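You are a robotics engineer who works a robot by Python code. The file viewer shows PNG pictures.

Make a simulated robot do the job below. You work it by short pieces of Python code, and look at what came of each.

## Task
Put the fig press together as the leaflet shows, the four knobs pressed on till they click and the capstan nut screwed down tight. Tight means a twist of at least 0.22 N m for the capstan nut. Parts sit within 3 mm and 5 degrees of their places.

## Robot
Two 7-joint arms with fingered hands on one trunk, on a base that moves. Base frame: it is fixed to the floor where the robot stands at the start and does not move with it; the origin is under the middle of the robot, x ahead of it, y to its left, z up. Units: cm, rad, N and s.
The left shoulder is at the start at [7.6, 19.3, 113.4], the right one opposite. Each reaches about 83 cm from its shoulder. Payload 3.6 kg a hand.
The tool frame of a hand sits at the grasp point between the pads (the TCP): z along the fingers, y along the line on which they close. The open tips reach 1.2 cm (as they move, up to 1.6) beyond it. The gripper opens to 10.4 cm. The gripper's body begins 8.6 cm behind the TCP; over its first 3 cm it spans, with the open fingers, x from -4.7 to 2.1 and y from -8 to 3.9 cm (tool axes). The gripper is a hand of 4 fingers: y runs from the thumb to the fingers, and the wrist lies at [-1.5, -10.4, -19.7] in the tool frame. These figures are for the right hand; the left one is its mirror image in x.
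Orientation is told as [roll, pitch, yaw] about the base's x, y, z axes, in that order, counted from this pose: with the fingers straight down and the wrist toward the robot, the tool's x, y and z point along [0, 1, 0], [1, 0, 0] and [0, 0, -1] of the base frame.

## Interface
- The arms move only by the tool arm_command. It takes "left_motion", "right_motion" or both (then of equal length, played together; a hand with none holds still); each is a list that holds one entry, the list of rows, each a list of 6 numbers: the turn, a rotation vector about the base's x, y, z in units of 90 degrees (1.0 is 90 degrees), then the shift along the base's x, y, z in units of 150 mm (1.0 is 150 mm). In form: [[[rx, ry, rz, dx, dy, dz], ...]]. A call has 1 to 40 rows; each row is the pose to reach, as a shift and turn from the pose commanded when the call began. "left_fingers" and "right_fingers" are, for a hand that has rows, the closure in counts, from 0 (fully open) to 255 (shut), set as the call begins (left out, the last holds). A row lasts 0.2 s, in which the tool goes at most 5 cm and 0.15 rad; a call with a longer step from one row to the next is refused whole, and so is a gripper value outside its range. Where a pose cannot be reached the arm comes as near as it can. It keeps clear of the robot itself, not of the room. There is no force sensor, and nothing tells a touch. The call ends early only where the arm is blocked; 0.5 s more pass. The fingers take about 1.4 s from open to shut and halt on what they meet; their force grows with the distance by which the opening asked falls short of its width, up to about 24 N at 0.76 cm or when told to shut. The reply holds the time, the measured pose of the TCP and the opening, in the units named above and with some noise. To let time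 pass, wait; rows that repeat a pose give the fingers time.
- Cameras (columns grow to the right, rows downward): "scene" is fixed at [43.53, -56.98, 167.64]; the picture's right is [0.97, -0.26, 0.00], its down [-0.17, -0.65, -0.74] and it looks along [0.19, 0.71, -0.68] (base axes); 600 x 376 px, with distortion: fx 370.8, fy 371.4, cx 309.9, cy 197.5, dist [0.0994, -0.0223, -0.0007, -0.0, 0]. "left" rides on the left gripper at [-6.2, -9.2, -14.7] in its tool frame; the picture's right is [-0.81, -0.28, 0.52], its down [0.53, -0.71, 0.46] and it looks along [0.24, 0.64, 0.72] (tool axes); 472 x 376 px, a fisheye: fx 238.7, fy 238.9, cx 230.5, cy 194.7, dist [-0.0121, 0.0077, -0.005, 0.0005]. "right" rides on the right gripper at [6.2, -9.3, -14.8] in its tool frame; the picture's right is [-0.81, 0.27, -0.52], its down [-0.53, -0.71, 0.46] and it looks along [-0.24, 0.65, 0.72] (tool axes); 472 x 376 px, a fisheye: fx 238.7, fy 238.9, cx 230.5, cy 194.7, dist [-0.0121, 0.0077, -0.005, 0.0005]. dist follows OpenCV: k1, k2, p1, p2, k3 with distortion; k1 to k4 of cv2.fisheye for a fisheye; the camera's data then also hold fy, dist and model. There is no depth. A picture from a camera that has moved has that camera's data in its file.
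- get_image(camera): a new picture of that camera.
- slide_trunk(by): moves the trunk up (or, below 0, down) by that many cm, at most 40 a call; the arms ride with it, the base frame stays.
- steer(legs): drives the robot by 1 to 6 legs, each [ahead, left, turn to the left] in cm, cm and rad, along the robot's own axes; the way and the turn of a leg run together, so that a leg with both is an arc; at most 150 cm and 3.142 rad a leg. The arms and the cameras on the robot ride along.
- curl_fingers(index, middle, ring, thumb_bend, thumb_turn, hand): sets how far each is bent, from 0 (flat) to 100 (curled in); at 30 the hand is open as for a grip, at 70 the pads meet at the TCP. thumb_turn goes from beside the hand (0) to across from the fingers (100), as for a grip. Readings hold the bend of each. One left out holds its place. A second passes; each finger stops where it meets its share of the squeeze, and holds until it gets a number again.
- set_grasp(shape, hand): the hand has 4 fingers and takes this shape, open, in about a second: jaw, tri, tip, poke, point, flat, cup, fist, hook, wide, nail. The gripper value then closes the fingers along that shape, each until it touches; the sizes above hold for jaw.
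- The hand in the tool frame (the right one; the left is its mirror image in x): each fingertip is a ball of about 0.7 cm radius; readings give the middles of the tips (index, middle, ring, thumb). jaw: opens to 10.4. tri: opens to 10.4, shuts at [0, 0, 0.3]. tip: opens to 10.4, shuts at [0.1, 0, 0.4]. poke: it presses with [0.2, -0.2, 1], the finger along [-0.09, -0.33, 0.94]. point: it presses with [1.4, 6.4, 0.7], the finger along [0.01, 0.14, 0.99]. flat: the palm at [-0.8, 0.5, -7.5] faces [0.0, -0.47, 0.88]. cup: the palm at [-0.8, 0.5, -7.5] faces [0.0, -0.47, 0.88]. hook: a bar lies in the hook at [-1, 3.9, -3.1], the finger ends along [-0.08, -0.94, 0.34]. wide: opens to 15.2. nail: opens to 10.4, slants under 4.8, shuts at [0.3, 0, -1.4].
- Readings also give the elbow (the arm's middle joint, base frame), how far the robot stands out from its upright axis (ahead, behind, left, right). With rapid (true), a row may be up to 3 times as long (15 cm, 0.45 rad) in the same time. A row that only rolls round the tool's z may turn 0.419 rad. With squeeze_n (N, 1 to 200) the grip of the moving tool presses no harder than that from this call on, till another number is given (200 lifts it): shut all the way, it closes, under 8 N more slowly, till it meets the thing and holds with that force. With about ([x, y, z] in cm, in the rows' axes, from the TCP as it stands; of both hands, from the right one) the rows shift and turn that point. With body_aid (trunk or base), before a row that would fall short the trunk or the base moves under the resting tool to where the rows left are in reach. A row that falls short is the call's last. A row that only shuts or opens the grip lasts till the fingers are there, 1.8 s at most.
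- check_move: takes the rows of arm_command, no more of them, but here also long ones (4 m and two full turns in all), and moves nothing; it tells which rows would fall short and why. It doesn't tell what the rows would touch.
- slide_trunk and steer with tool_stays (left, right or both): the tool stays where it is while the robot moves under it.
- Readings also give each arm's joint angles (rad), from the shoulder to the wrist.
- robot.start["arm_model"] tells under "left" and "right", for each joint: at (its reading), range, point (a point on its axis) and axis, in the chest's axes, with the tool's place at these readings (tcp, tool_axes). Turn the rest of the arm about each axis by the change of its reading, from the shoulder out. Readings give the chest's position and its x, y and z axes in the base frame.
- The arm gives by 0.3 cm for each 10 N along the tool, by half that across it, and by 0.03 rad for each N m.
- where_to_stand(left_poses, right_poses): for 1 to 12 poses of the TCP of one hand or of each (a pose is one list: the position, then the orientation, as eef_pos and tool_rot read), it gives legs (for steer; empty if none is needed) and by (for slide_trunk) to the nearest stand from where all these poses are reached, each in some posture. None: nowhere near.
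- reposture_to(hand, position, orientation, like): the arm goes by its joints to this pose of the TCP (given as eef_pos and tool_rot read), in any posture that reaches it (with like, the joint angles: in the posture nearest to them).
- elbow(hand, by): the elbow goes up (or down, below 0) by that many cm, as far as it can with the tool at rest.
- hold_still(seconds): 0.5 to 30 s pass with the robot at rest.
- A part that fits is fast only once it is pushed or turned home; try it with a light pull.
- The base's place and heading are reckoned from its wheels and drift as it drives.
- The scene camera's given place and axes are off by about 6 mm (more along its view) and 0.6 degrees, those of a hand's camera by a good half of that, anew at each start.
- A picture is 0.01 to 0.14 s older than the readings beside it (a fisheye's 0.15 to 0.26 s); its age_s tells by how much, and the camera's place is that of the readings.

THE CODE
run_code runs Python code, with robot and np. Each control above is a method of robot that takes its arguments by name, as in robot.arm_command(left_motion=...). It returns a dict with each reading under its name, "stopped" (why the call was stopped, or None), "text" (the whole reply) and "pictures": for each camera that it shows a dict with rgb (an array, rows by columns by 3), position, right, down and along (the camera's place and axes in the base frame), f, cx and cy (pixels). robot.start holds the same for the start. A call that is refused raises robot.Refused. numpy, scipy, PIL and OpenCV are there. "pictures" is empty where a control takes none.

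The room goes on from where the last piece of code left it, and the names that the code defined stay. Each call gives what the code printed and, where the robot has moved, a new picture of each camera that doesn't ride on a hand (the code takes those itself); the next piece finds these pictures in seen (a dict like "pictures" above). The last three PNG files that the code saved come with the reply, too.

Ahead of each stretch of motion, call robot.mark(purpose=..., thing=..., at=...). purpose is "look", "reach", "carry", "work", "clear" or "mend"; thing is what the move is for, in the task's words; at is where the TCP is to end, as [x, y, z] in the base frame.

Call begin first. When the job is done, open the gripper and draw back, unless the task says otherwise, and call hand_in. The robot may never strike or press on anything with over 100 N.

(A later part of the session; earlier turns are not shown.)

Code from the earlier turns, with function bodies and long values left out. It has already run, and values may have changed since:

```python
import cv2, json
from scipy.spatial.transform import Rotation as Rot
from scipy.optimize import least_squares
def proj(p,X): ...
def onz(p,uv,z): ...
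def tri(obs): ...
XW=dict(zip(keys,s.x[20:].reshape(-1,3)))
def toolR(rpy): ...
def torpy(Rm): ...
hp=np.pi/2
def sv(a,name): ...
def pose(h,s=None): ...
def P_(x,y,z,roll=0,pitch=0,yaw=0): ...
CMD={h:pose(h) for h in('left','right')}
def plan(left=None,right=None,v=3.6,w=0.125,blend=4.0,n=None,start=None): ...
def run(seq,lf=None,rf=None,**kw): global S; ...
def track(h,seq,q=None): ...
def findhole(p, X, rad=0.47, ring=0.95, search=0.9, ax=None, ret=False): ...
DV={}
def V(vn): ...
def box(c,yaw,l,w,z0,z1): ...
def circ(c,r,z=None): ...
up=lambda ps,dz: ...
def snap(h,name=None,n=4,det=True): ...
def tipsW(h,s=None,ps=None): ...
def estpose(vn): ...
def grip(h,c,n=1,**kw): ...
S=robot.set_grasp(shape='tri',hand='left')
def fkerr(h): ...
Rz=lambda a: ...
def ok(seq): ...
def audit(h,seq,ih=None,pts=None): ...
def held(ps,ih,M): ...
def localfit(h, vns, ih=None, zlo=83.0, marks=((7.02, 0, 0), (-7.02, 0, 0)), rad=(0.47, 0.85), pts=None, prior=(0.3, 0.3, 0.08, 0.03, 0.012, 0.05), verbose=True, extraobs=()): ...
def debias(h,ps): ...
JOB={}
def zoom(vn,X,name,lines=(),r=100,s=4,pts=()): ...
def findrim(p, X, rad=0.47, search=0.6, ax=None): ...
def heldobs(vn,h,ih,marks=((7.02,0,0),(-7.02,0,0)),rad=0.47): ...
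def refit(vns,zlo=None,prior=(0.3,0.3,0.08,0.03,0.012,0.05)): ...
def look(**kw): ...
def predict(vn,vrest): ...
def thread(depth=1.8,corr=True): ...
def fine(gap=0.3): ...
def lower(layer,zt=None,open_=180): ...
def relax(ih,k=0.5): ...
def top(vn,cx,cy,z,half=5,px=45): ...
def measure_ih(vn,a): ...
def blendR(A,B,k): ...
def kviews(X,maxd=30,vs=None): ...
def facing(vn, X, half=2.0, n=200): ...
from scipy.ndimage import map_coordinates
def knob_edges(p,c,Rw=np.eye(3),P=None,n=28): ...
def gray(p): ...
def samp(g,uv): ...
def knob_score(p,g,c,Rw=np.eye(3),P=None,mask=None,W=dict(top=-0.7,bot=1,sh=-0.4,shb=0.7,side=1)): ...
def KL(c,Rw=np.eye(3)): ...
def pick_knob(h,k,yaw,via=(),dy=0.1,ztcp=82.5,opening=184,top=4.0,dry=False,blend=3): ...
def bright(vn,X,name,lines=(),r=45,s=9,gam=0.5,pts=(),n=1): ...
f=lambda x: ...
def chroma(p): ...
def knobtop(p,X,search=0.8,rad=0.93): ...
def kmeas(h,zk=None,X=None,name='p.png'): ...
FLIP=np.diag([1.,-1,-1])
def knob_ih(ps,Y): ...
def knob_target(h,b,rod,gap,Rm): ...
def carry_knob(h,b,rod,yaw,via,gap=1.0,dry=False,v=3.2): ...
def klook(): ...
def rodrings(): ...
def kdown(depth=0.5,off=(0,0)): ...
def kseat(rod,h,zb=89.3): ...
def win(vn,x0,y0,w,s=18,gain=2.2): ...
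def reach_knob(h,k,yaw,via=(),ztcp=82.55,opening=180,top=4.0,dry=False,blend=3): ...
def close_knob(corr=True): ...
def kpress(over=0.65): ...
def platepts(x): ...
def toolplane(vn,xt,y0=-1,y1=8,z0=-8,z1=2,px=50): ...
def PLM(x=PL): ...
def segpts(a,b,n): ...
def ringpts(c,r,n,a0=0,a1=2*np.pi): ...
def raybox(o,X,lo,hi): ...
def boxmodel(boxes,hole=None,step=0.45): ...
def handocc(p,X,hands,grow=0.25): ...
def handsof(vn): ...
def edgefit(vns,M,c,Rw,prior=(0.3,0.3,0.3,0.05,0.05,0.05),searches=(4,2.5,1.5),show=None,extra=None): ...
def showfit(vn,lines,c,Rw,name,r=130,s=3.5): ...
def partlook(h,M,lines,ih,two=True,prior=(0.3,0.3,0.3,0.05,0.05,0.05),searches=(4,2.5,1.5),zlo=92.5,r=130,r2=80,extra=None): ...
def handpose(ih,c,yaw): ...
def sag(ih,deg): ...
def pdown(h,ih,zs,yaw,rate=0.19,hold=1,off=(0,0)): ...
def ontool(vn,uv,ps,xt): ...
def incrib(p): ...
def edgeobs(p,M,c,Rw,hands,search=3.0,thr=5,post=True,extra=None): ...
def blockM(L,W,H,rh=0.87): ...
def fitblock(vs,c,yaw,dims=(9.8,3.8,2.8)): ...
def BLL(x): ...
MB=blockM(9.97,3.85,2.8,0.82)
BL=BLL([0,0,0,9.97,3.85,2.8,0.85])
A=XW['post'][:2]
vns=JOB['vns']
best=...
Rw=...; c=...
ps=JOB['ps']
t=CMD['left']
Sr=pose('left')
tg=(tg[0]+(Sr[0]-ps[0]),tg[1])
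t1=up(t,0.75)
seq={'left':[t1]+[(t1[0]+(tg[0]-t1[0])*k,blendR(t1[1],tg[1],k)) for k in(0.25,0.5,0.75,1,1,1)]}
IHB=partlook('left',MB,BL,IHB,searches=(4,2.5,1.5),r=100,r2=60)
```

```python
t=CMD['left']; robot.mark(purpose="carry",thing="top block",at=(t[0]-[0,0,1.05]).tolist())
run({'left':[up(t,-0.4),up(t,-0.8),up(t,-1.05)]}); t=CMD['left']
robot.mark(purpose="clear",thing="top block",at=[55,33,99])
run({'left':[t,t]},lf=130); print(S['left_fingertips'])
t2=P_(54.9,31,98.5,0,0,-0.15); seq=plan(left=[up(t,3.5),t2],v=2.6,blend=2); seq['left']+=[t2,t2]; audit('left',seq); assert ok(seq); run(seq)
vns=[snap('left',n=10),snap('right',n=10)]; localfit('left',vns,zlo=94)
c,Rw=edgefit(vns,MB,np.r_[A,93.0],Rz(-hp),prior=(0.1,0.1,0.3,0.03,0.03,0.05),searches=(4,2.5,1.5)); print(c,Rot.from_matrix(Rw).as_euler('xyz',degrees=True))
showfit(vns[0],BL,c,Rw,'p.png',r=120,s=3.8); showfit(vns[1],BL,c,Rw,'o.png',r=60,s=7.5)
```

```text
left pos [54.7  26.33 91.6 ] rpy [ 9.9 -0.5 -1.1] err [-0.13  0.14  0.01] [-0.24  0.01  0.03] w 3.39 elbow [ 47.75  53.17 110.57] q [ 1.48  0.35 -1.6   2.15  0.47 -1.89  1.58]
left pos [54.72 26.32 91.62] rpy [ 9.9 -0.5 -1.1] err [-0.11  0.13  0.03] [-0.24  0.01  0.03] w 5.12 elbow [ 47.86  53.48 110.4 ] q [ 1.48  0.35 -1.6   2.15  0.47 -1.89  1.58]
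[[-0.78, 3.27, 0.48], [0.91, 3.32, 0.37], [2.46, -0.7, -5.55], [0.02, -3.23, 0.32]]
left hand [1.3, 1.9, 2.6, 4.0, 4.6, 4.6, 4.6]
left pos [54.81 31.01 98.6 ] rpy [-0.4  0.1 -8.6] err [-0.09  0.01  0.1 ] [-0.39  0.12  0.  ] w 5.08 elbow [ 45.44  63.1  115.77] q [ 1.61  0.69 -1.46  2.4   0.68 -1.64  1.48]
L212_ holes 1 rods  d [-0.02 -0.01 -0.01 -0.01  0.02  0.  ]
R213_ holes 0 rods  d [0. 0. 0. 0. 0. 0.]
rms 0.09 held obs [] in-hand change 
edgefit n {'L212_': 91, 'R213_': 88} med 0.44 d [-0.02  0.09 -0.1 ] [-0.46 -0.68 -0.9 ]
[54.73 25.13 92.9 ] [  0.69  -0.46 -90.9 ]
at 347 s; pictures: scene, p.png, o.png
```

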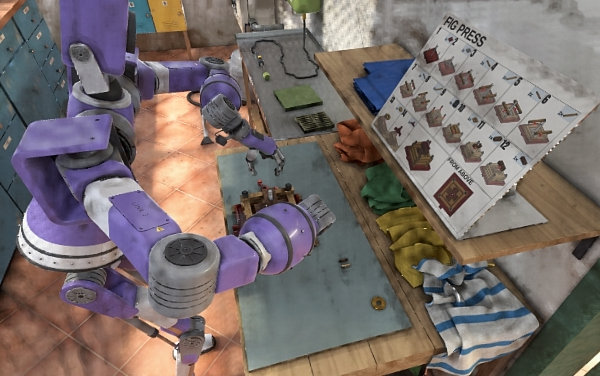

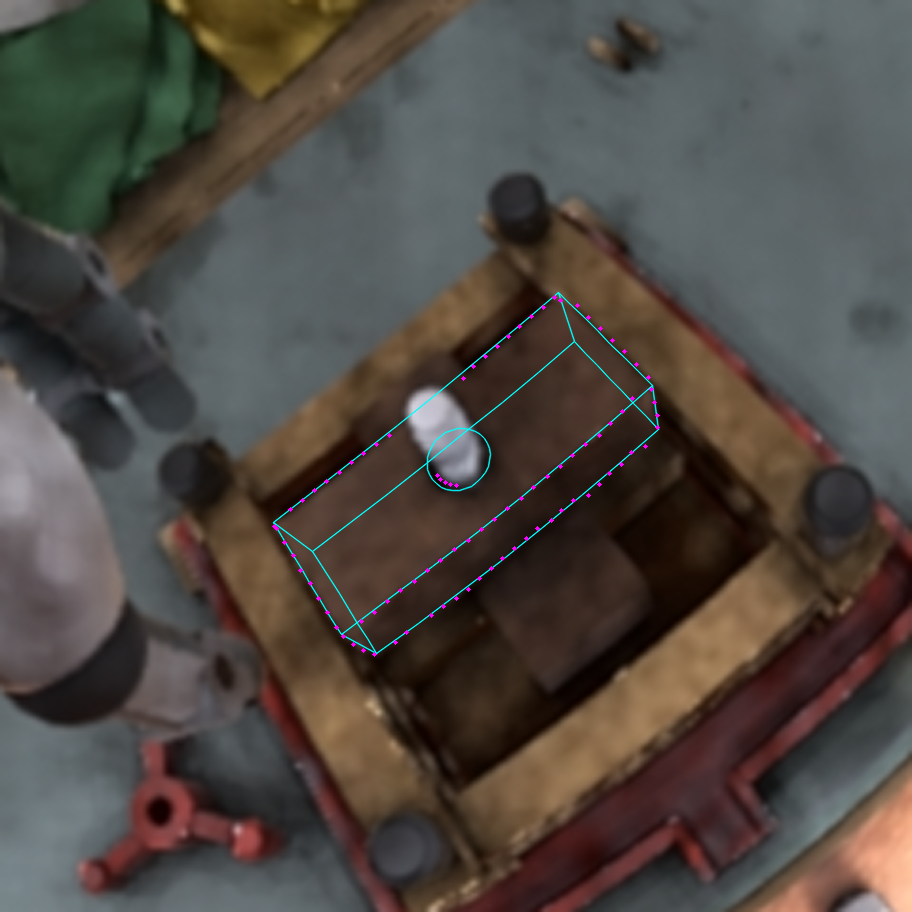

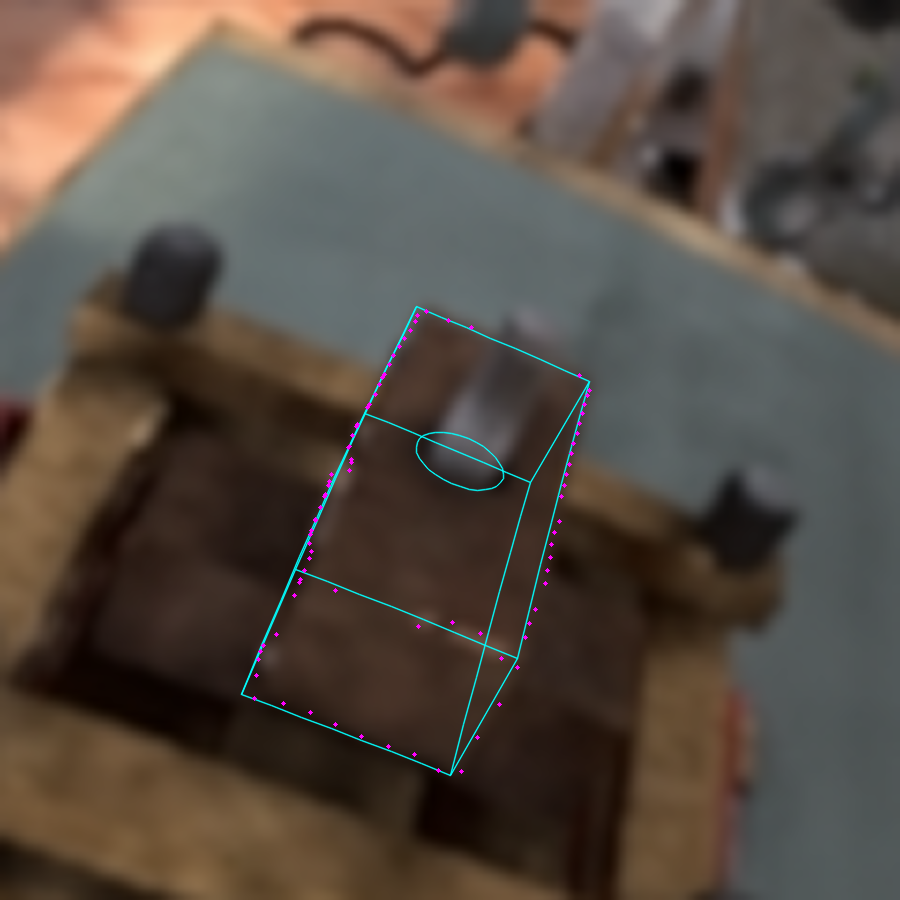

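```python
X=np.array([55.03,41.59,82.6]); kv=kviews(X,34); print([(float(a),b) for a,b in kv[:30]])
def sheet(X,vs,half,n=300,cols=4,gam=0.8,gain=1.25):
    ims=[]
    for v in vs:
        a,el=facing(v,X,half,n); a=np.clip((np.clip(a,0,255)/255.)**gam*255*gain,0,255).astype(np.uint8).copy(); d=np.linalg.norm(V(v)['position']-X); cv2.putText(a,f"{v} {d:.0f} e{el:.0f}",(2,12),0,0.45,(255,255,0),1); ims.append(a)
    while len(ims)%cols: ims.append(np.zeros_like(ims[0]))
    return np.vstack([np.hstack(ims[i:i+cols]) for i in range(0,len(ims),cols)])
sv(sheet(X,[b for a,b in kv[:6]]+['L118_','R97_','R191_','R163_','R198_','L212_'],5.5),'o.png')
sv(sheet(np.r_[A,94.3],['R191_','R193_','R104_','L212_','L192_','R140_','R98_','R163_'],2.4),'p.png')
```

```text
[(20.1, 'L44_'), (22.1, 'L73_'), (22.4, 'L19_'), (22.4, 'L20_'), (22.8, 'L12_'), (23.5, 'L120_'), (23.6, 'L21_'), (23.7, 'L16_'), (23.7, 'L52_'), (23.7, 'L58_'), (23.8, 'L15_'), (23.8, 'L88_'), (24.2, 'R106_'), (25.0, 'L11_'), (25.4, 'L56_'), (25.6, 'L118_'), (25.8, 'L86_'), (26.1, 'L54_'), (26.2, 'L84_'), (26.2, 'R104_'), (26.3, 'L116_'), (26.4, 'L14_'), (26.6, 'R100_'), (26.6, 'R102_'), (26.6, 'R98_'), (27.1, 'R191_'), (27.2, 'L29_'), (28.1, 'L27_'), (28.8, 'L177_'), (29.2, 'L107_')]
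at 347 s; pictures: o.png, p.png
```

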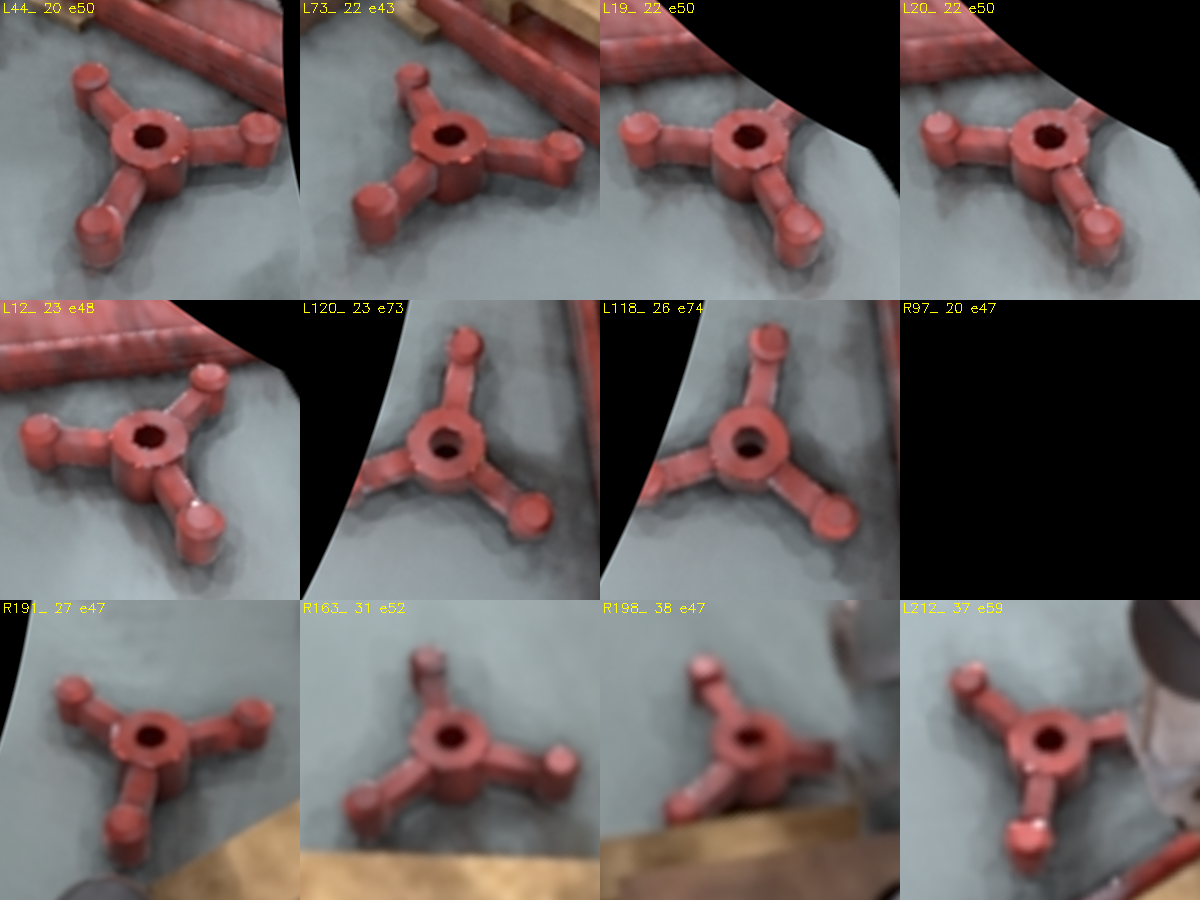

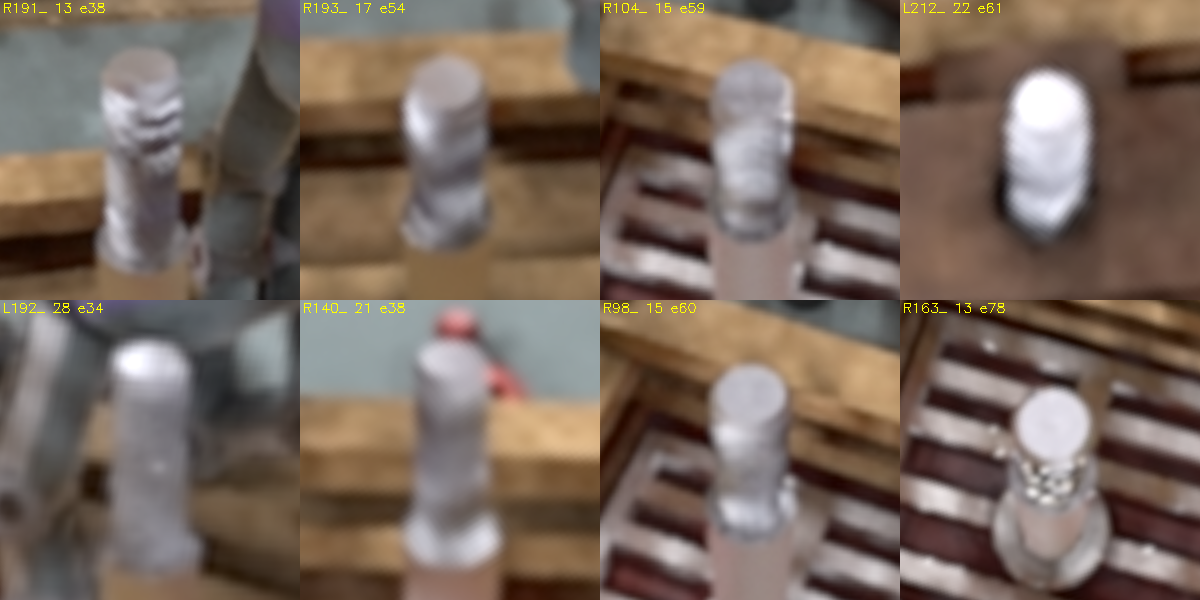

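```python
X=np.array([55.03,41.59,82.6])
def fpx(vn,X,half,n,x,y):
    p=V(vn); d=X-p['position']; d/=np.linalg.norm(d); r=np.cross(d,[0,0,1.]); r/=np.linalg.norm(r); u=np.cross(r,d)
    return proj(p,X+r*half*(2*(x+.5)/n-1)-u*half*(2*(y+.5)/n-1))[0]
picks={'L44_':[(150,135),(91,73),(259,126),(99,218)],'L73_':[(150,135),(112,73),(263,143),(73,197)],'L12_':[(150,136),(40,427),(208,374),(201,519)],'L118_':[(149,141),(168,40),(235,217)],'R191_':[(151,136),(73,90),(252,112),(126,221)]}
picks['L12_']=[(150,136),(40,127),(208,74),(201,219)]
pts=[]
for v,l in picks.items():
    for x,y in l:
        uv=fpx(v,X,5.5,300,x,y); pts.append((v,uv,np.ravel(onz(V(v),uv[None],83.35))))
cent=[np.array([55.03,41.59,83.35])]+[q[2] for q in pts[1:4]]
NP=[]
for c_ in cent:
    ob=[(V(v),uv) for v,uv,Y in pts if np.linalg.norm(Y-c_)<1]; Y,e=tri(ob); NP.append(Y); print(Y,len(ob),np.abs(e).max(),np.linalg.norm((Y-NP[0])[:2]).round(2),np.degrees(np.arctan2(*(Y-NP[0])[1::-1])).round(1))
def NL(N):
    L=[circ(np.zeros(3),N['rh']),circ(np.zeros(3),N['rb']),circ(np.array([0,0,-N['H']]),N['rh'])]
    for k in range(3):
        R_=Rz(k*2*np.pi/3); e=np.array([N['R'],0,0])
        L+=[circ(e+[0,0,z],r)@R_.T for z,r in((N['zt'],N['rk']*0.68),(N['zt']-0.28,N['rk']),(N['zb'],N['rk']))]
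        L+=[np.array([[1.35,s*N['wa']/2,N['za']],[N['R']-0.55,s*N['wa']/2,N['za']]])@R_.T for s in(-1,1)]
    return L
NUT=dict(rh=1.42,rb=0.6,H=2.2,R=4.15,rk=0.74,zt=0.1,zb=-1.7,wa=0.95,za=-0.75)
a0=np.arctan2(*(NP[1]-NP[0])[1::-1])
def sheet2(X,vs,half,L,n=500,cols=2):
    ims=[]
    for v in vs:
        p=V(v); a,el=facing(v,X,half,n); a=np.clip((np.clip(a,0,255)/255.)**0.8*320,0,255).astype(np.uint8).copy(); d=X-p['position']; D=np.linalg.norm(d); d/=D; r=np.cross(d,[0,0,1.]); r/=np.linalg.norm(r); u=np.cross(r,d)
        for l in L:
            q=l-p['position']; q=q*(D/(q@d))[:,None]; px=np.c_[(q@r/half+1)*n/2,(1-q@u/half)*n/2]; cv2.polylines(a,[np.round(px*8).astype(np.int32)],False,(0,255,255),1,cv2.LINE_AA,3)
        ims.append(a)
    return np.vstack([np.hstack(ims[i:i+cols]) for i in range(0,len(ims),cols)])
sv(sheet2(X,['L44_','L73_','L12_','L118_'],5.5,[NP[0]+l@Rz(a0).T for l in NL(NUT)]),'o.png')
Xw=XW['washer']; kv=kviews(Xw,30); print([(float(a),b) for a,b in kv])
sv(sheet2(Xw,['R180_','R182_','R179_','R66_'],2.8,[circ(Xw,2.05),circ(Xw,0.7),circ(Xw-[0,0,.35],2.05)],n=400),'p.png')
```

```text
[55.06 41.57 83.32] 5 0.6 0.0 0.0
[58.89 40.52 83.38] 5 1.0 3.97 -15.3
[52.2  38.78 83.4 ] 5 0.6 4.0 -135.8
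[54.07 45.36 83.3 ] 4 1.6 3.92 104.6
[(23.0, 'R181_'), (23.1, 'R180_'), (24.7, 'R182_'), (29.2, 'R183_'), (29.2, 'R184_'), (29.5, 'R171_'), (29.5, 'R174_'), (29.5, 'R176_'), (29.5, 'R179_')]
at 347 s; pictures: o.png, p.png
```

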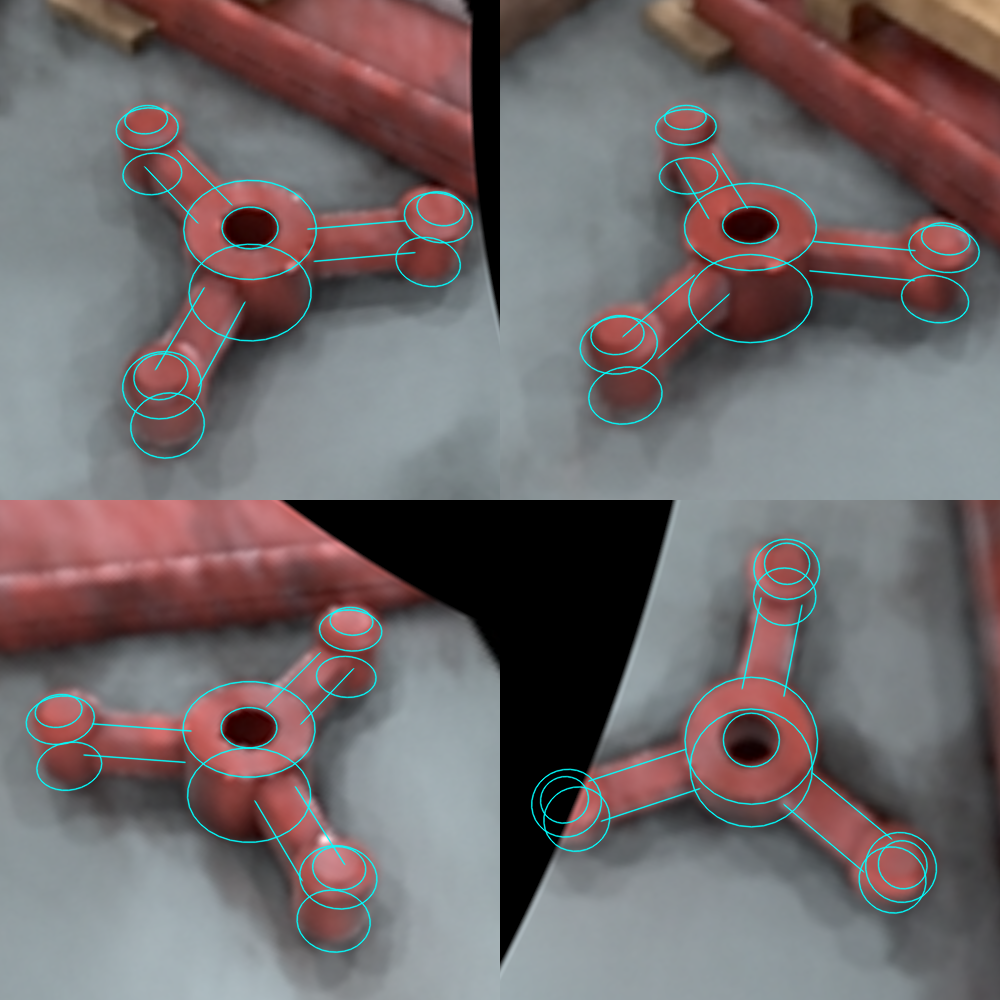

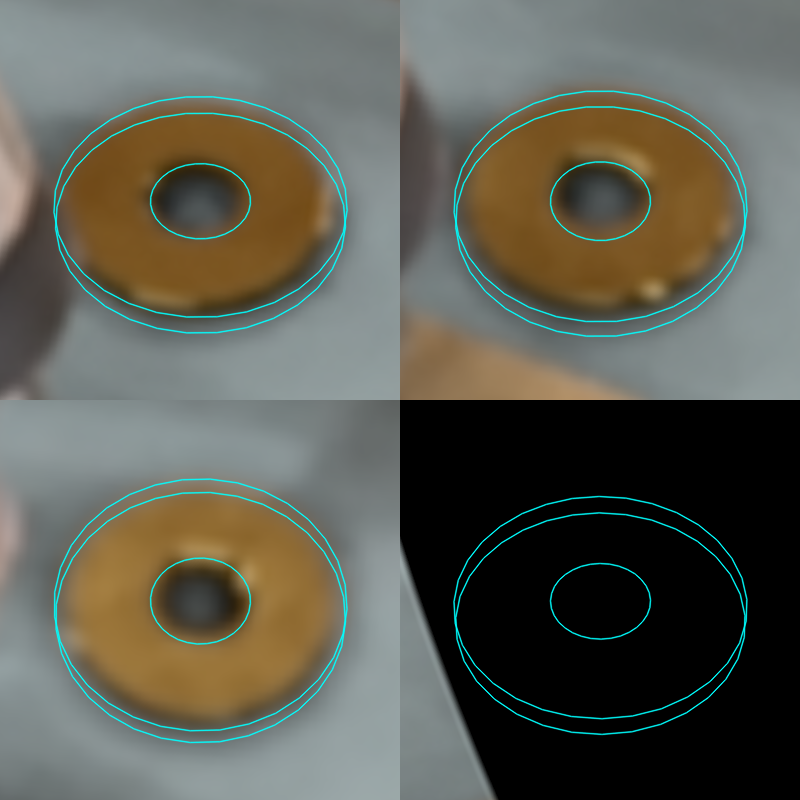

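```python
NUT.update(R=3.96,rk=0.72,zt=0.05,zb=-1.55,wa=1.0,za=-0.65); NC=np.array([55.06,41.57,83.33]); NA=np.radians(-15.4)
XW['washer']=np.array([76.06,-10.0,81.55]); Xw=XW['washer']
robot.mark(purpose="reach",thing="washer",at=[76.0,-10.2,82.0])
S=robot.set_grasp(shape='nail',hand='right'); print(S['right_fingertips'],S['right_width'])
NHOV=P_(56.8,44.5,93.5,0,0,NA)
g=debias('right',P_(Xw[0],Xw[1]-0.2,83.6,0,0,0))
seq=plan(right=[up(g,4),g],left=[P_(55.8,38,97.5,0,0,-0.22),NHOV],blend=3); seq['right']+=[g,g]; seq['left']+=[NHOV]*2; audit('left',seq); assert ok(seq)
run(seq,rf=138,lf=85); print(S['right_fingertips'],S['right_bend'],S['left_fingertips'])
vn=snap('right',n=10); DV[vn]=np.zeros(6); ps=estpose(vn)
def WL(r=1.9): return [circ(np.zeros(3),r),circ(np.zeros(3),0.68),circ(np.array([0,0,-0.4]),r)]
zoom(vn,Xw+[0,0,1],'p.png',[Xw+l for l in WL()],r=75,s=6,pts=[(x,'') for x in tipsW('right',ps=ps)]); print(findhole(V(vn),Xw,0.68,1.3),ps[0])
```

```text
[[0.1, 5.78, 0.21], [-0.88, -0.27, -4.33], [-2.52, -0.71, -5.6], [0.05, -5.93, 0.1]] 9.19
left hand [5.1, 6.0, 6.9, 6.8, 6.9, 7.1, 7.3, 7.7, 8.1, 8.7, 9.3, 9.9, 10.2, 10.2, 10.2]
left pos [56.81 44.63 93.59] rpy [ -0.1   0.  -15.2] err [0.01 0.13 0.09] [-0.11  0.03  0.22] w 6.74 elbow [ 33.    73.5  118.28] q [ 1.49  1.22 -1.5   2.35  0.65 -1.06  1.07]
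right pos [ 75.93 -10.18  83.53] rpy [-0.2  0.2  0. ] err [0.02 0.16 0.04] [-0.17  0.17  0.  ] w 4.73 elbow [ 41.44 -16.19 118.87] q [ 1.76  0.9  -2.02  1.2   1.22 -0.41  0.67]
[[0.0, 3.1, -1.31], [-0.94, -0.37, -4.76], [-2.51, -0.65, -5.53], [0.05, -3.2, -1.41]] [60.0, 93.0, 95.0, 39.0, 100.0] [[-0.79, 4.21, 0.39], [0.95, 4.18, 0.4], [2.46, -0.7, -5.55], [-0.02, -4.35, 0.24]]
(array([216.08, 242.11]), 0.9878881573677063, 83.09648132324219, array([76.17, -9.99, 81.55])) [ 76.02 -10.15  83.51]
at 351 s; pictures: scene, p.png
```

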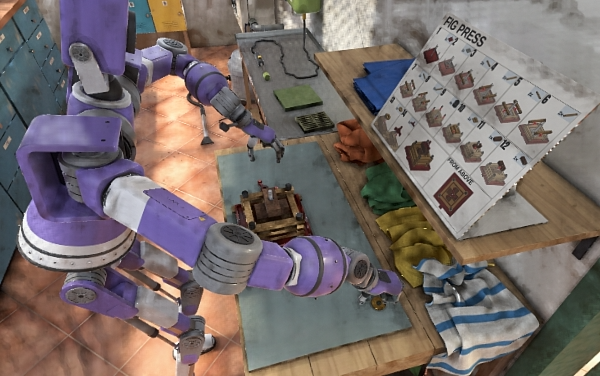

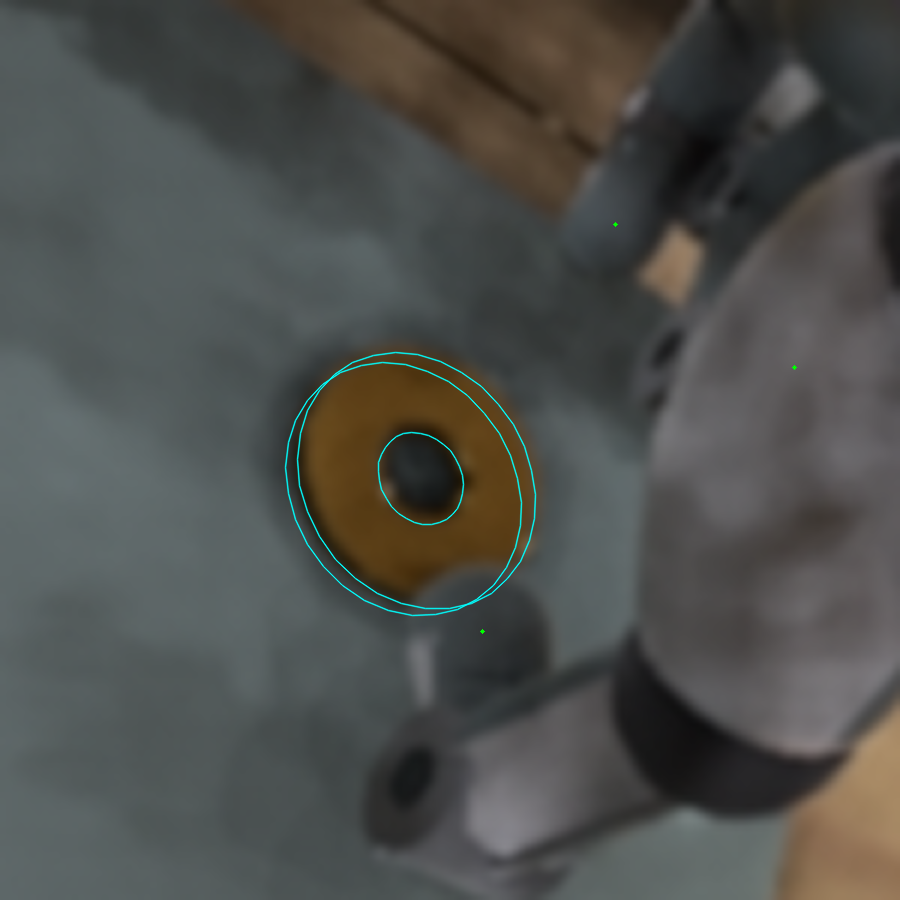

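```python
t=CMD['right']; t=(t[0]+[0.2,0.10,0],t[1]); dz=ps[0][2]-80.5
seq={'right':[up(t,-d) for d in(0.6,1.5,2.2,dz-0.4,dz-0.15,dz,dz)]}; assert ok(seq); run(seq); print(S['right_fingertips'],fkerr('right'))
vn=snap('right',n=10); DV[vn]=np.zeros(6); ps=estpose(vn); r=findhole(V(vn),np.array([76.17,-9.99,81.55]),0.68,1.3); print(r,ps[0],ps[1].T@(r[3]-ps[0]))
zoom(vn,Xw+[0,0,0.5],'p.png',[r[3]+l for l in WL()],r=75,s=6,pts=[(x,'') for x in tipsW('right',ps=ps)])
```

```text
right pos [ 76.12 -10.12  80.53] rpy [-0.2  0.2  0. ] err [0.01 0.12 0.05] [-0.17  0.17  0.  ] w 4.73 elbow [ 42.54 -14.47 117.44] q [ 1.71  0.84 -2.05  1.11  1.26 -0.33  0.66]
[[0.0, 3.1, -1.31], [-0.94, -0.37, -4.76], [-2.51, -0.65, -5.53], [0.05, -3.2, -1.41]] [-0.02  0.21  0.14]
(array([233.22, 233.63]), 0.9792531728744507, 74.68621826171875, array([ 75.99, -10.03,  81.55])) [ 76.12 -10.19  80.63] [ 0.16 -0.13 -0.92]
at 353 s; pictures: scene, p.png
```

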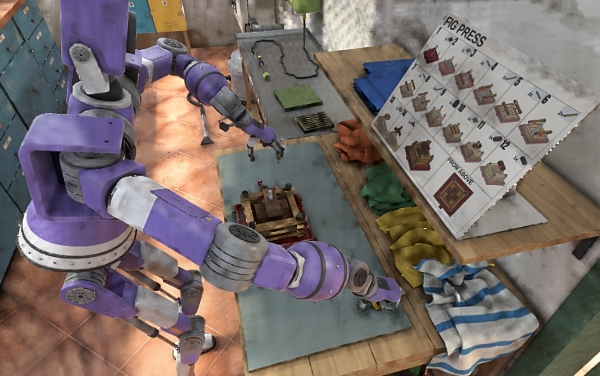

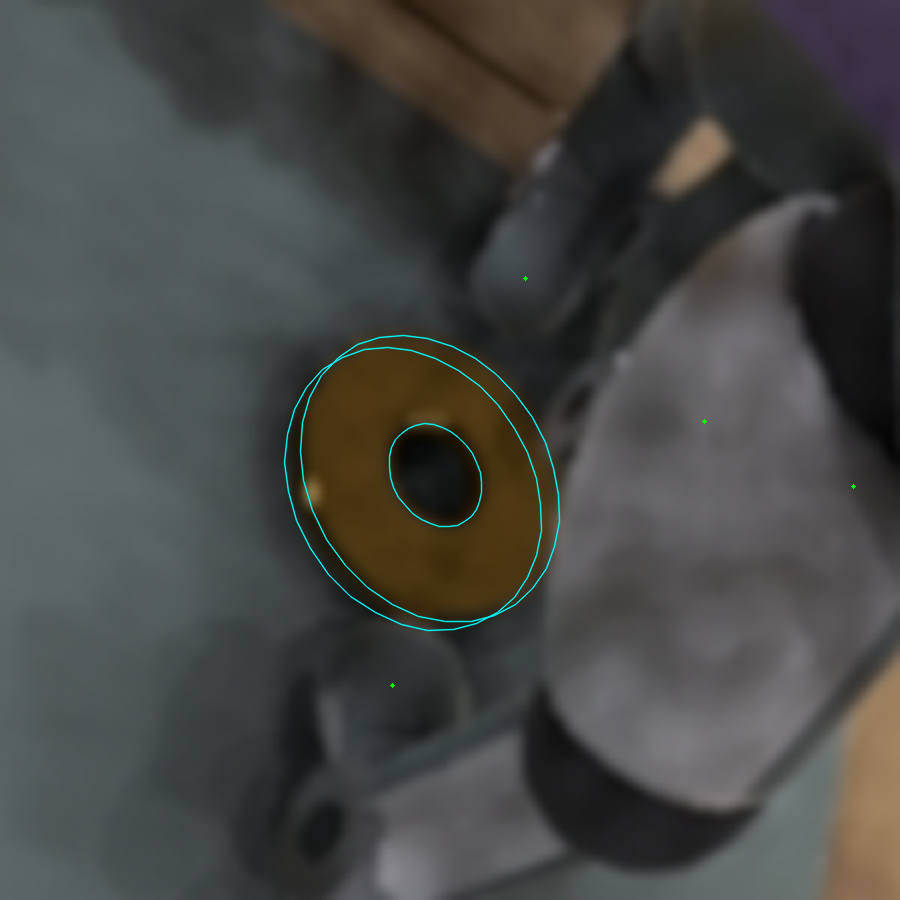

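```python
t=CMD['right']; t=(t[0]+[0,0.04,-0.2],t[1]); run({'right':[t,t]}); print(S['right_fingertips'],fkerr('right'))
grip('right',255,n=5,squeeze_n=5); print(S['right_fingertips'],fkerr('right'))
vn=snap('right',n=10); DV[vn]=np.zeros(6); ps=estpose(vn); r=findhole(V(vn),np.array([76.1,-9.99,81.55]),0.68,1.3); print(r,ps[0],ps[1].T@(r[3]-ps[0]))
bright(vn,Xw+[0,0,0.5],'p.png',[r[3]+l for l in WL()],r=60,s=7.5,gam=0.8,pts=[(x,'') for x in tipsW('right',ps=ps)])
```

```text
right pos [ 76.1  -10.18  80.51] rpy [-0.2  0.2 -0.1] err [-0.01  0.02  0.23] [-0.17  0.17 -0.11] w 4.77 elbow [ 42.77 -14.37 117.25] q [ 1.71  0.83 -2.05  1.1   1.25 -0.33  0.66]
[[0.0, 3.1, -1.31], [-0.94, -0.37, -4.76], [-2.51, -0.65, -5.53], [0.0, -3.16, -1.31]] [-0.07  0.19  0.27]
right pos [ 76.13 -10.14  80.6 ] rpy [ 0.1 -0.2 -0.1] err [0.02 0.06 0.32] [ 0.06 -0.23 -0.11] w 3.08 elbow [ 42.7  -14.65 117.35] q [ 1.71  0.84 -2.05  1.1   1.24 -0.32  0.68]
[[0.21, 2.18, -1.34], [-0.95, -0.38, -4.91], [-2.5, -0.65, -5.74], [0.26, -2.44, -1.54]] [0.13 0.14 0.37]
(array([234.14, 234.68]), 0.910352885723114, 67.0081787109375, array([76.11, -9.98, 81.55])) [ 76.27 -10.03  80.66] [ 0.05 -0.15 -0.89]
at 355 s; pictures: scene, p.png
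```

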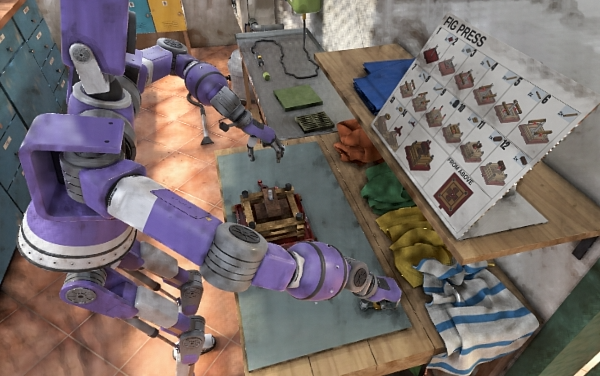

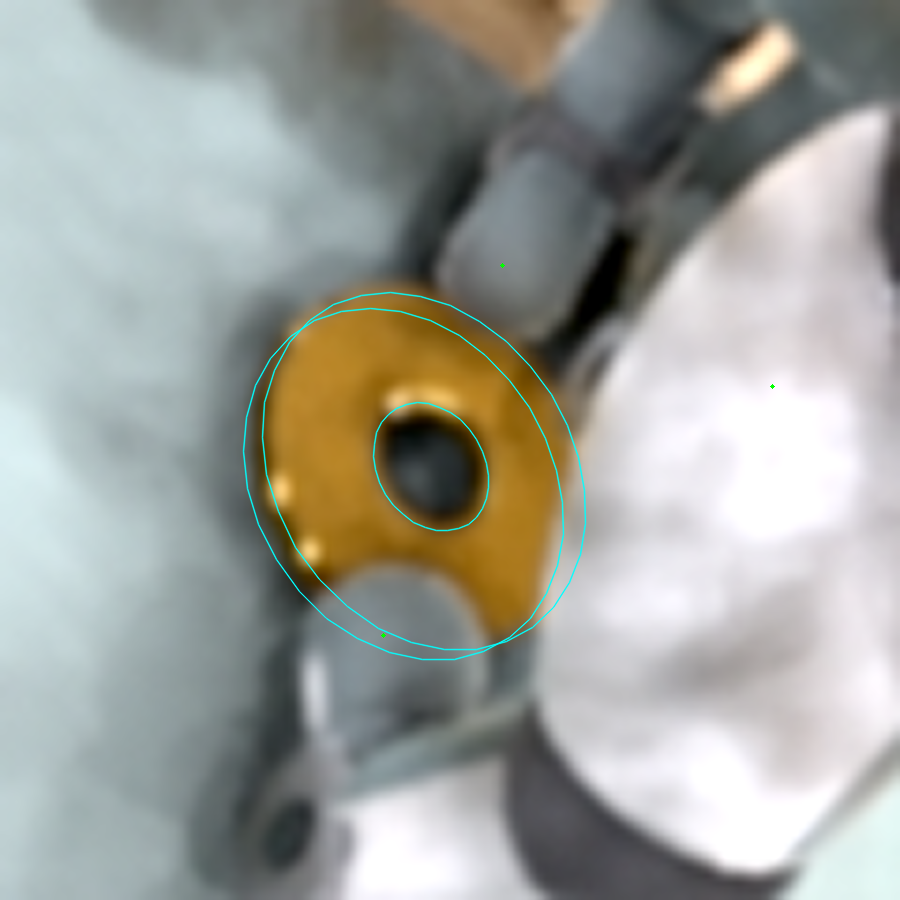

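```python
t=CMD['right']; robot.mark(purpose="carry",thing="washer",at=[54.9,24.9,92.6])
run({'right':[up(t,0.5),up(t,1.2),up(t,2.0),up(t,2.0)]}); print(S['right_fingertips'])
def ringM(r=1.9,rh=0.68,t=0.4):
    P1,T1=ringpts((0,0,0),r,48); P2,T2=ringpts((0,0,0),rh,20); return dict(P=np.vstack([P1,P2]),T=np.vstack([T1,T2]),boxes=[])
MW=ringM()
vn=snap('right',n=10); DV[vn]=np.zeros(6); ps=estpose(vn); IHW=(np.array([0.08,-0.15,-0.92]),FLIP)
bright(vn,ps[0]+ps[1]@IHW[0],'p.png',held(ps,IHW,WL()),r=60,s=7.5,gam=0.8,pts=[(x,'') for x in tipsW('right',ps=ps)])
```

```text
right pos [ 76.11 -10.23  82.28] rpy [-0.2 -0.1 -0.2] err [-0.   -0.03 -0.  ] [-0.17 -0.06 -0.17] w 3.01 elbow [ 42.   -15.3  118.35] q [ 1.75  0.87 -2.04  1.16  1.23 -0.37  0.68]
[[0.21, 2.18, -1.34], [-0.93, -0.32, -5.68], [-2.5, -0.47, -6.35], [0.17, -2.33, -1.54]]
at 356 s; pictures: scene, p.png
```

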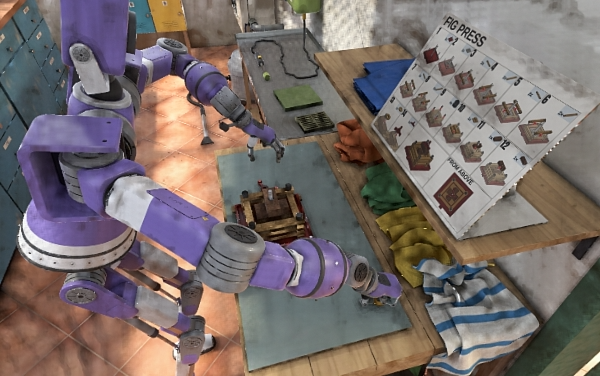

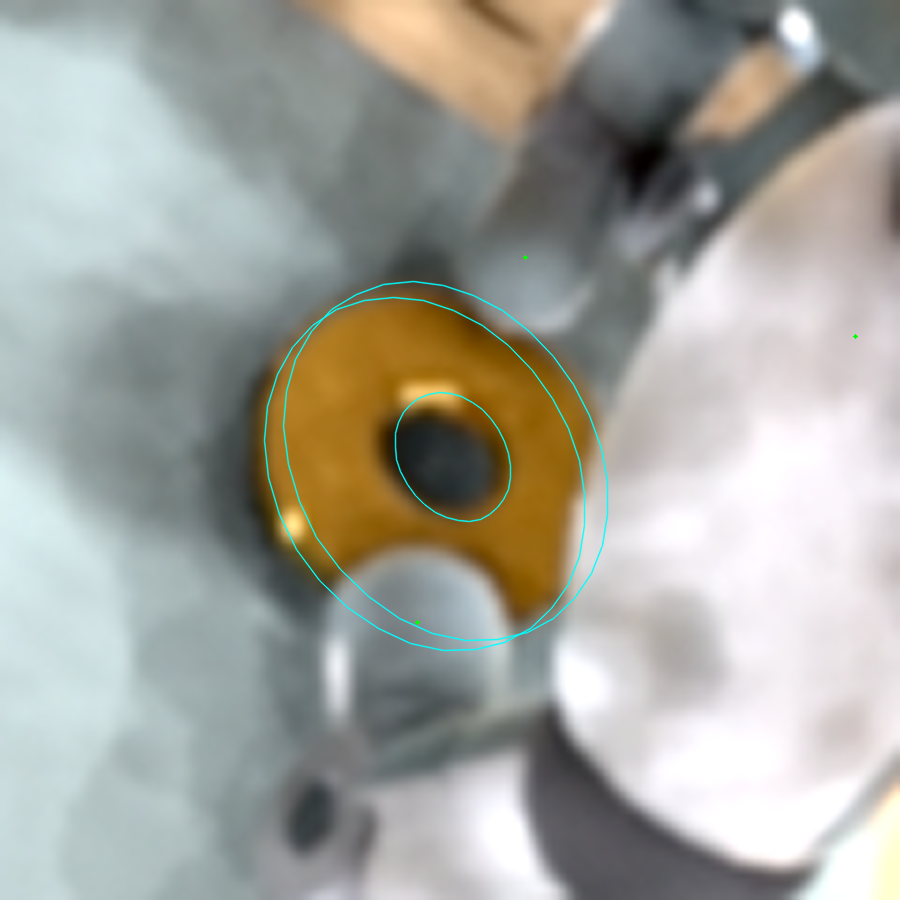

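```python
def wfit(vns,c,Rw,prior=(0.3,0.3,0.25,0.2,0.2,0.001),searches=(4,2.5,1.5)):
    # colour based rim fit: yellow against everything else
    Ps={v:V(v) for v in vns}; x=np.zeros(5); c0,R0=c.copy(),Rw.copy(); pose_=lambda x:(c0+x[:3],R0@Rot.from_rotvec([x[3],x[4],0]).as_matrix())
    Yw={}
    for v in vns:
        f=Ps[v]['f32']; Yw[v]=(f[...,0]-f[...,2])/(f[...,0]+f[...,2]+20)
    for s_ in searches:
        c,Rw=pose_(x); OB={}
        for v in vns:
            p=Ps[v]; P=MW['P'].copy(); oc=Rw.T@(p['position']-c); near=(P[:48,:2]@oc[:2])>0; X=c+P@Rw.T
            sp=[(ps_,sp_) for ps_,sp_ in handsof(v)]; vis=~handocc(p,X,sp,0.05); uv=proj(p,X); nout=P/np.linalg.norm(P,axis=1)[:,None]; nout[48:]*=-1
            tg=proj(p,X+0.1*MW['T']@Rw.T)-uv; tg/=np.linalg.norm(tg,axis=1)[:,None]; n=np.c_[-tg[:,1],tg[:,0]]; n*=np.sign(((proj(p,X+0.1*nout@Rw.T)-uv)*n).sum(1))[:,None]
            s=np.arange(-s_-0.5,s_+0.51,0.25); out=[]; f=np.sqrt(np.clip(p['f32'][...,0]*1.0-0.7*p['f32'][...,2],0,255))
            for i in np.where(vis)[0]:
                q=uv[i]+s[:,None]*n[i]; pr=map_coordinates(f,[q[:,1],q[:,0]],order=1); g=pr[:-4]-pr[4:]; ss=s[2:-2]; j=(g*np.exp(-0.5*(ss/s_)**2)).argmax()
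                if 0<j<len(ss)-1 and g[j]>0.6: w=np.clip(g[max(0,j-3):j+4]-0.5*g[j],0,None); out.append((i,uv[i]+n[i]*(w@ss[max(0,j-3):j+4])/w.sum(),n[i],min(1,g[j]/1.5)))
            OB[v]=out
        Aa={v:[np.array([o[k] for o in OB[v]]) for k in range(4)] for v in vns if len(OB[v])>3}
        def f(x):
            c,Rw=pose_(x); r=np.concatenate([((proj(Ps[v],c+MW['P'][a[0]]@Rw.T)-a[1])*a[2]).sum(1)*a[3]/0.7 for v,a in Aa.items()])
            return np.r_[x/prior[:5],np.sign(r)*np.sqrt(np.log1p(r*r))]
        x=least_squares(f,x,x_scale=[.1,.1,.1,.03,.03]).x
    JOB['eobs']=OB; c,Rw=pose_(x); print('wfit',{v:len(OB[v]) for v in vns},x[:3],np.degrees(x[3:])); return c,Rw
c,Rw=wfit([vn],ps[0]+ps[1]@IHW[0],ps[1]@IHW[1],prior=(0.3,0.3,0.06,0.2,0.2)); showfit(vn,WL(),c,Rw,'p.png',r=50,s=9); print(ps[1].T@(c-ps[0]),Rw[:,2])
```

```text
wfit {'R217_': 25} [-0.11  0.06  0.01] [-4.73 10.76]
[ 0.14 -0.26 -0.93] [-0.08  0.19  0.98]
at 356 s; pictures: p.png
```

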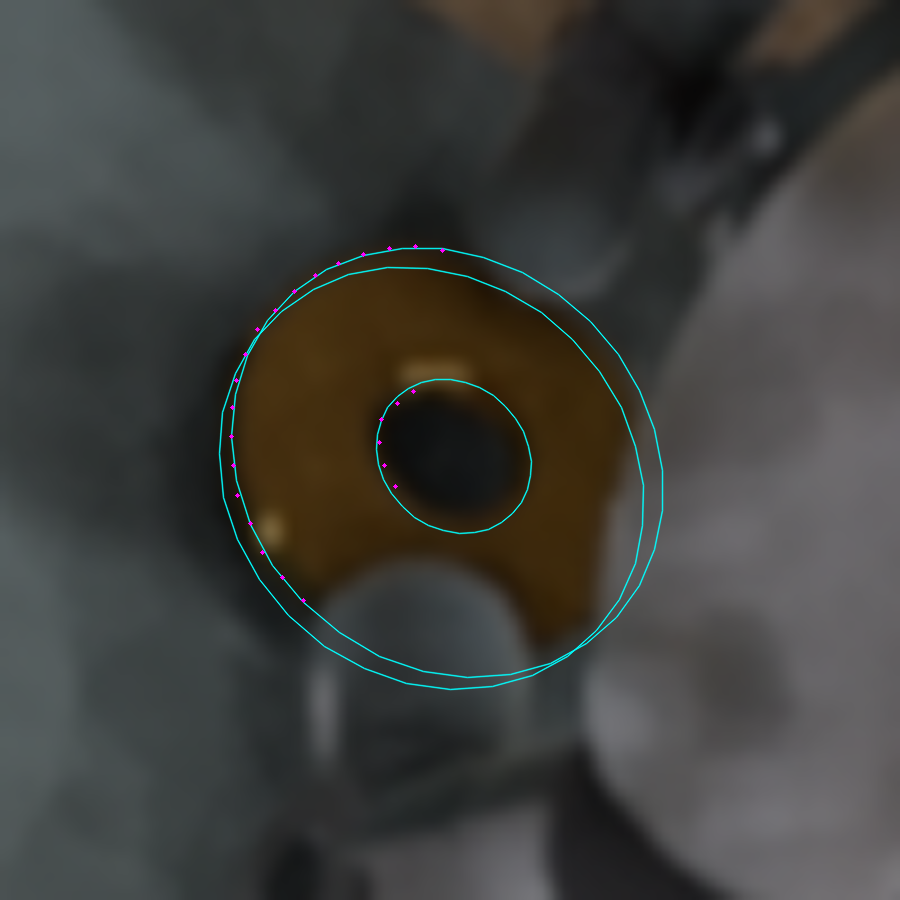

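```python
IHW=(np.array([0.14,-0.22,-0.88]),Rot.from_rotvec([0,-np.radians(11),0]).as_matrix()@FLIP); print((toolR([0,0,0])@IHW[1])[:,2])
def wpose(c_,roll=0): Rm=toolR([np.radians(roll),0,0]); return debias('right',(np.array(c_,float)-Rm@IHW[0],Rm))
tg=wpose((*A,97.05),5)
seq=plan(right=[wpose((73,-6,87)),wpose((58,9,96),2),wpose((54.8,17,98),4),wpose((*A,98),5),up(tg,0.1)],v=3.3,blend=5); seq['right']+=[tg,tg,tg]
print([np.round(s[0]+s[1]@IHW[0],1).tolist() for s in seq['right']],[round(float(a[0][3]),2) for a in track('right',seq['right'])]); assert ok(seq)
run(seq); print(S['right_fingertips'])
vns=[snap('right',n=12),snap('left',n=12)]; localfit('right',vns,zlo=94); ps=estpose(vns[0]); c=ps[0]+ps[1]@IHW[0]; print(c)
SPL=[circ(XW['post'],0.6),circ(np.r_[A,92.95],0.85)]+box(np.r_[A,0],np.radians(-90.9),9.97,3.85,92.95,92.95)[:1]
cR=bright(vns[0],c,'p.png',held(ps,IHW,WL())+SPL,r=60,s=7.5,gam=0.8); cL=bright(vns[1],c-[0,0,1],'o.png',held(ps,IHW,WL())+SPL,r=50,s=9,gam=0.8)
```

```text
[0.   0.19 0.98]
[[75.1, -9.0, 84.1], [73.7, -7.3, 85.8], [71.9, -5.2, 87.4], [69.8, -3.1, 88.7], [67.7, -1.0, 90.0], [65.6, 1.1, 91.2], [63.5, 3.2, 92.5], [61.4, 5.3, 93.8], [59.4, 7.5, 95.0], [57.6, 10.0, 96.0], [56.3, 12.8, 96.9], [55.3, 15.8, 97.5], [54.7, 19.0, 97.8], [54.6, 22.2, 97.9], [54.6, 24.5, 97.9], [54.6, 24.9, 97.0], [54.6, 24.9, 96.9], [54.6, 24.9, 96.9], [54.6, 24.9, 96.9]] [1.25, 1.4, 1.56, 1.71, 1.84, 1.96, 2.08, 2.19, 2.29, 2.36, 2.41, 2.44, 2.43, 2.39, 2.35, 2.33, 2.33, 2.33, 2.33]
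right pos [54.84 24.91 96.25] rpy [5.1 0.1 0. ] err [0.02 0.06 0.21] [ 0.1   0.06 -0.  ] w 2.96 elbow [ 48.59  -6.17 120.02] q [ 1.83  0.53 -1.79  2.33  0.67 -1.54  1.9 ]
[[0.21, 2.18, -1.34], [-0.93, -0.32, -5.68], [-2.5, -0.47, -6.35], [0.31, -2.4, -1.56]]
R218_ holes 1 rods  d [ 0.05 -0.01  0.01 -0.   -0.04 -0.02]
L219_ holes 1 rods  d [-0.02 -0.05 -0.01 -0.03  0.02 -0.01]
rms 0.26 held obs [] in-hand change 
[54.64 25.13 96.96]
at 360 s; pictures: scene, p.png, o.png
```

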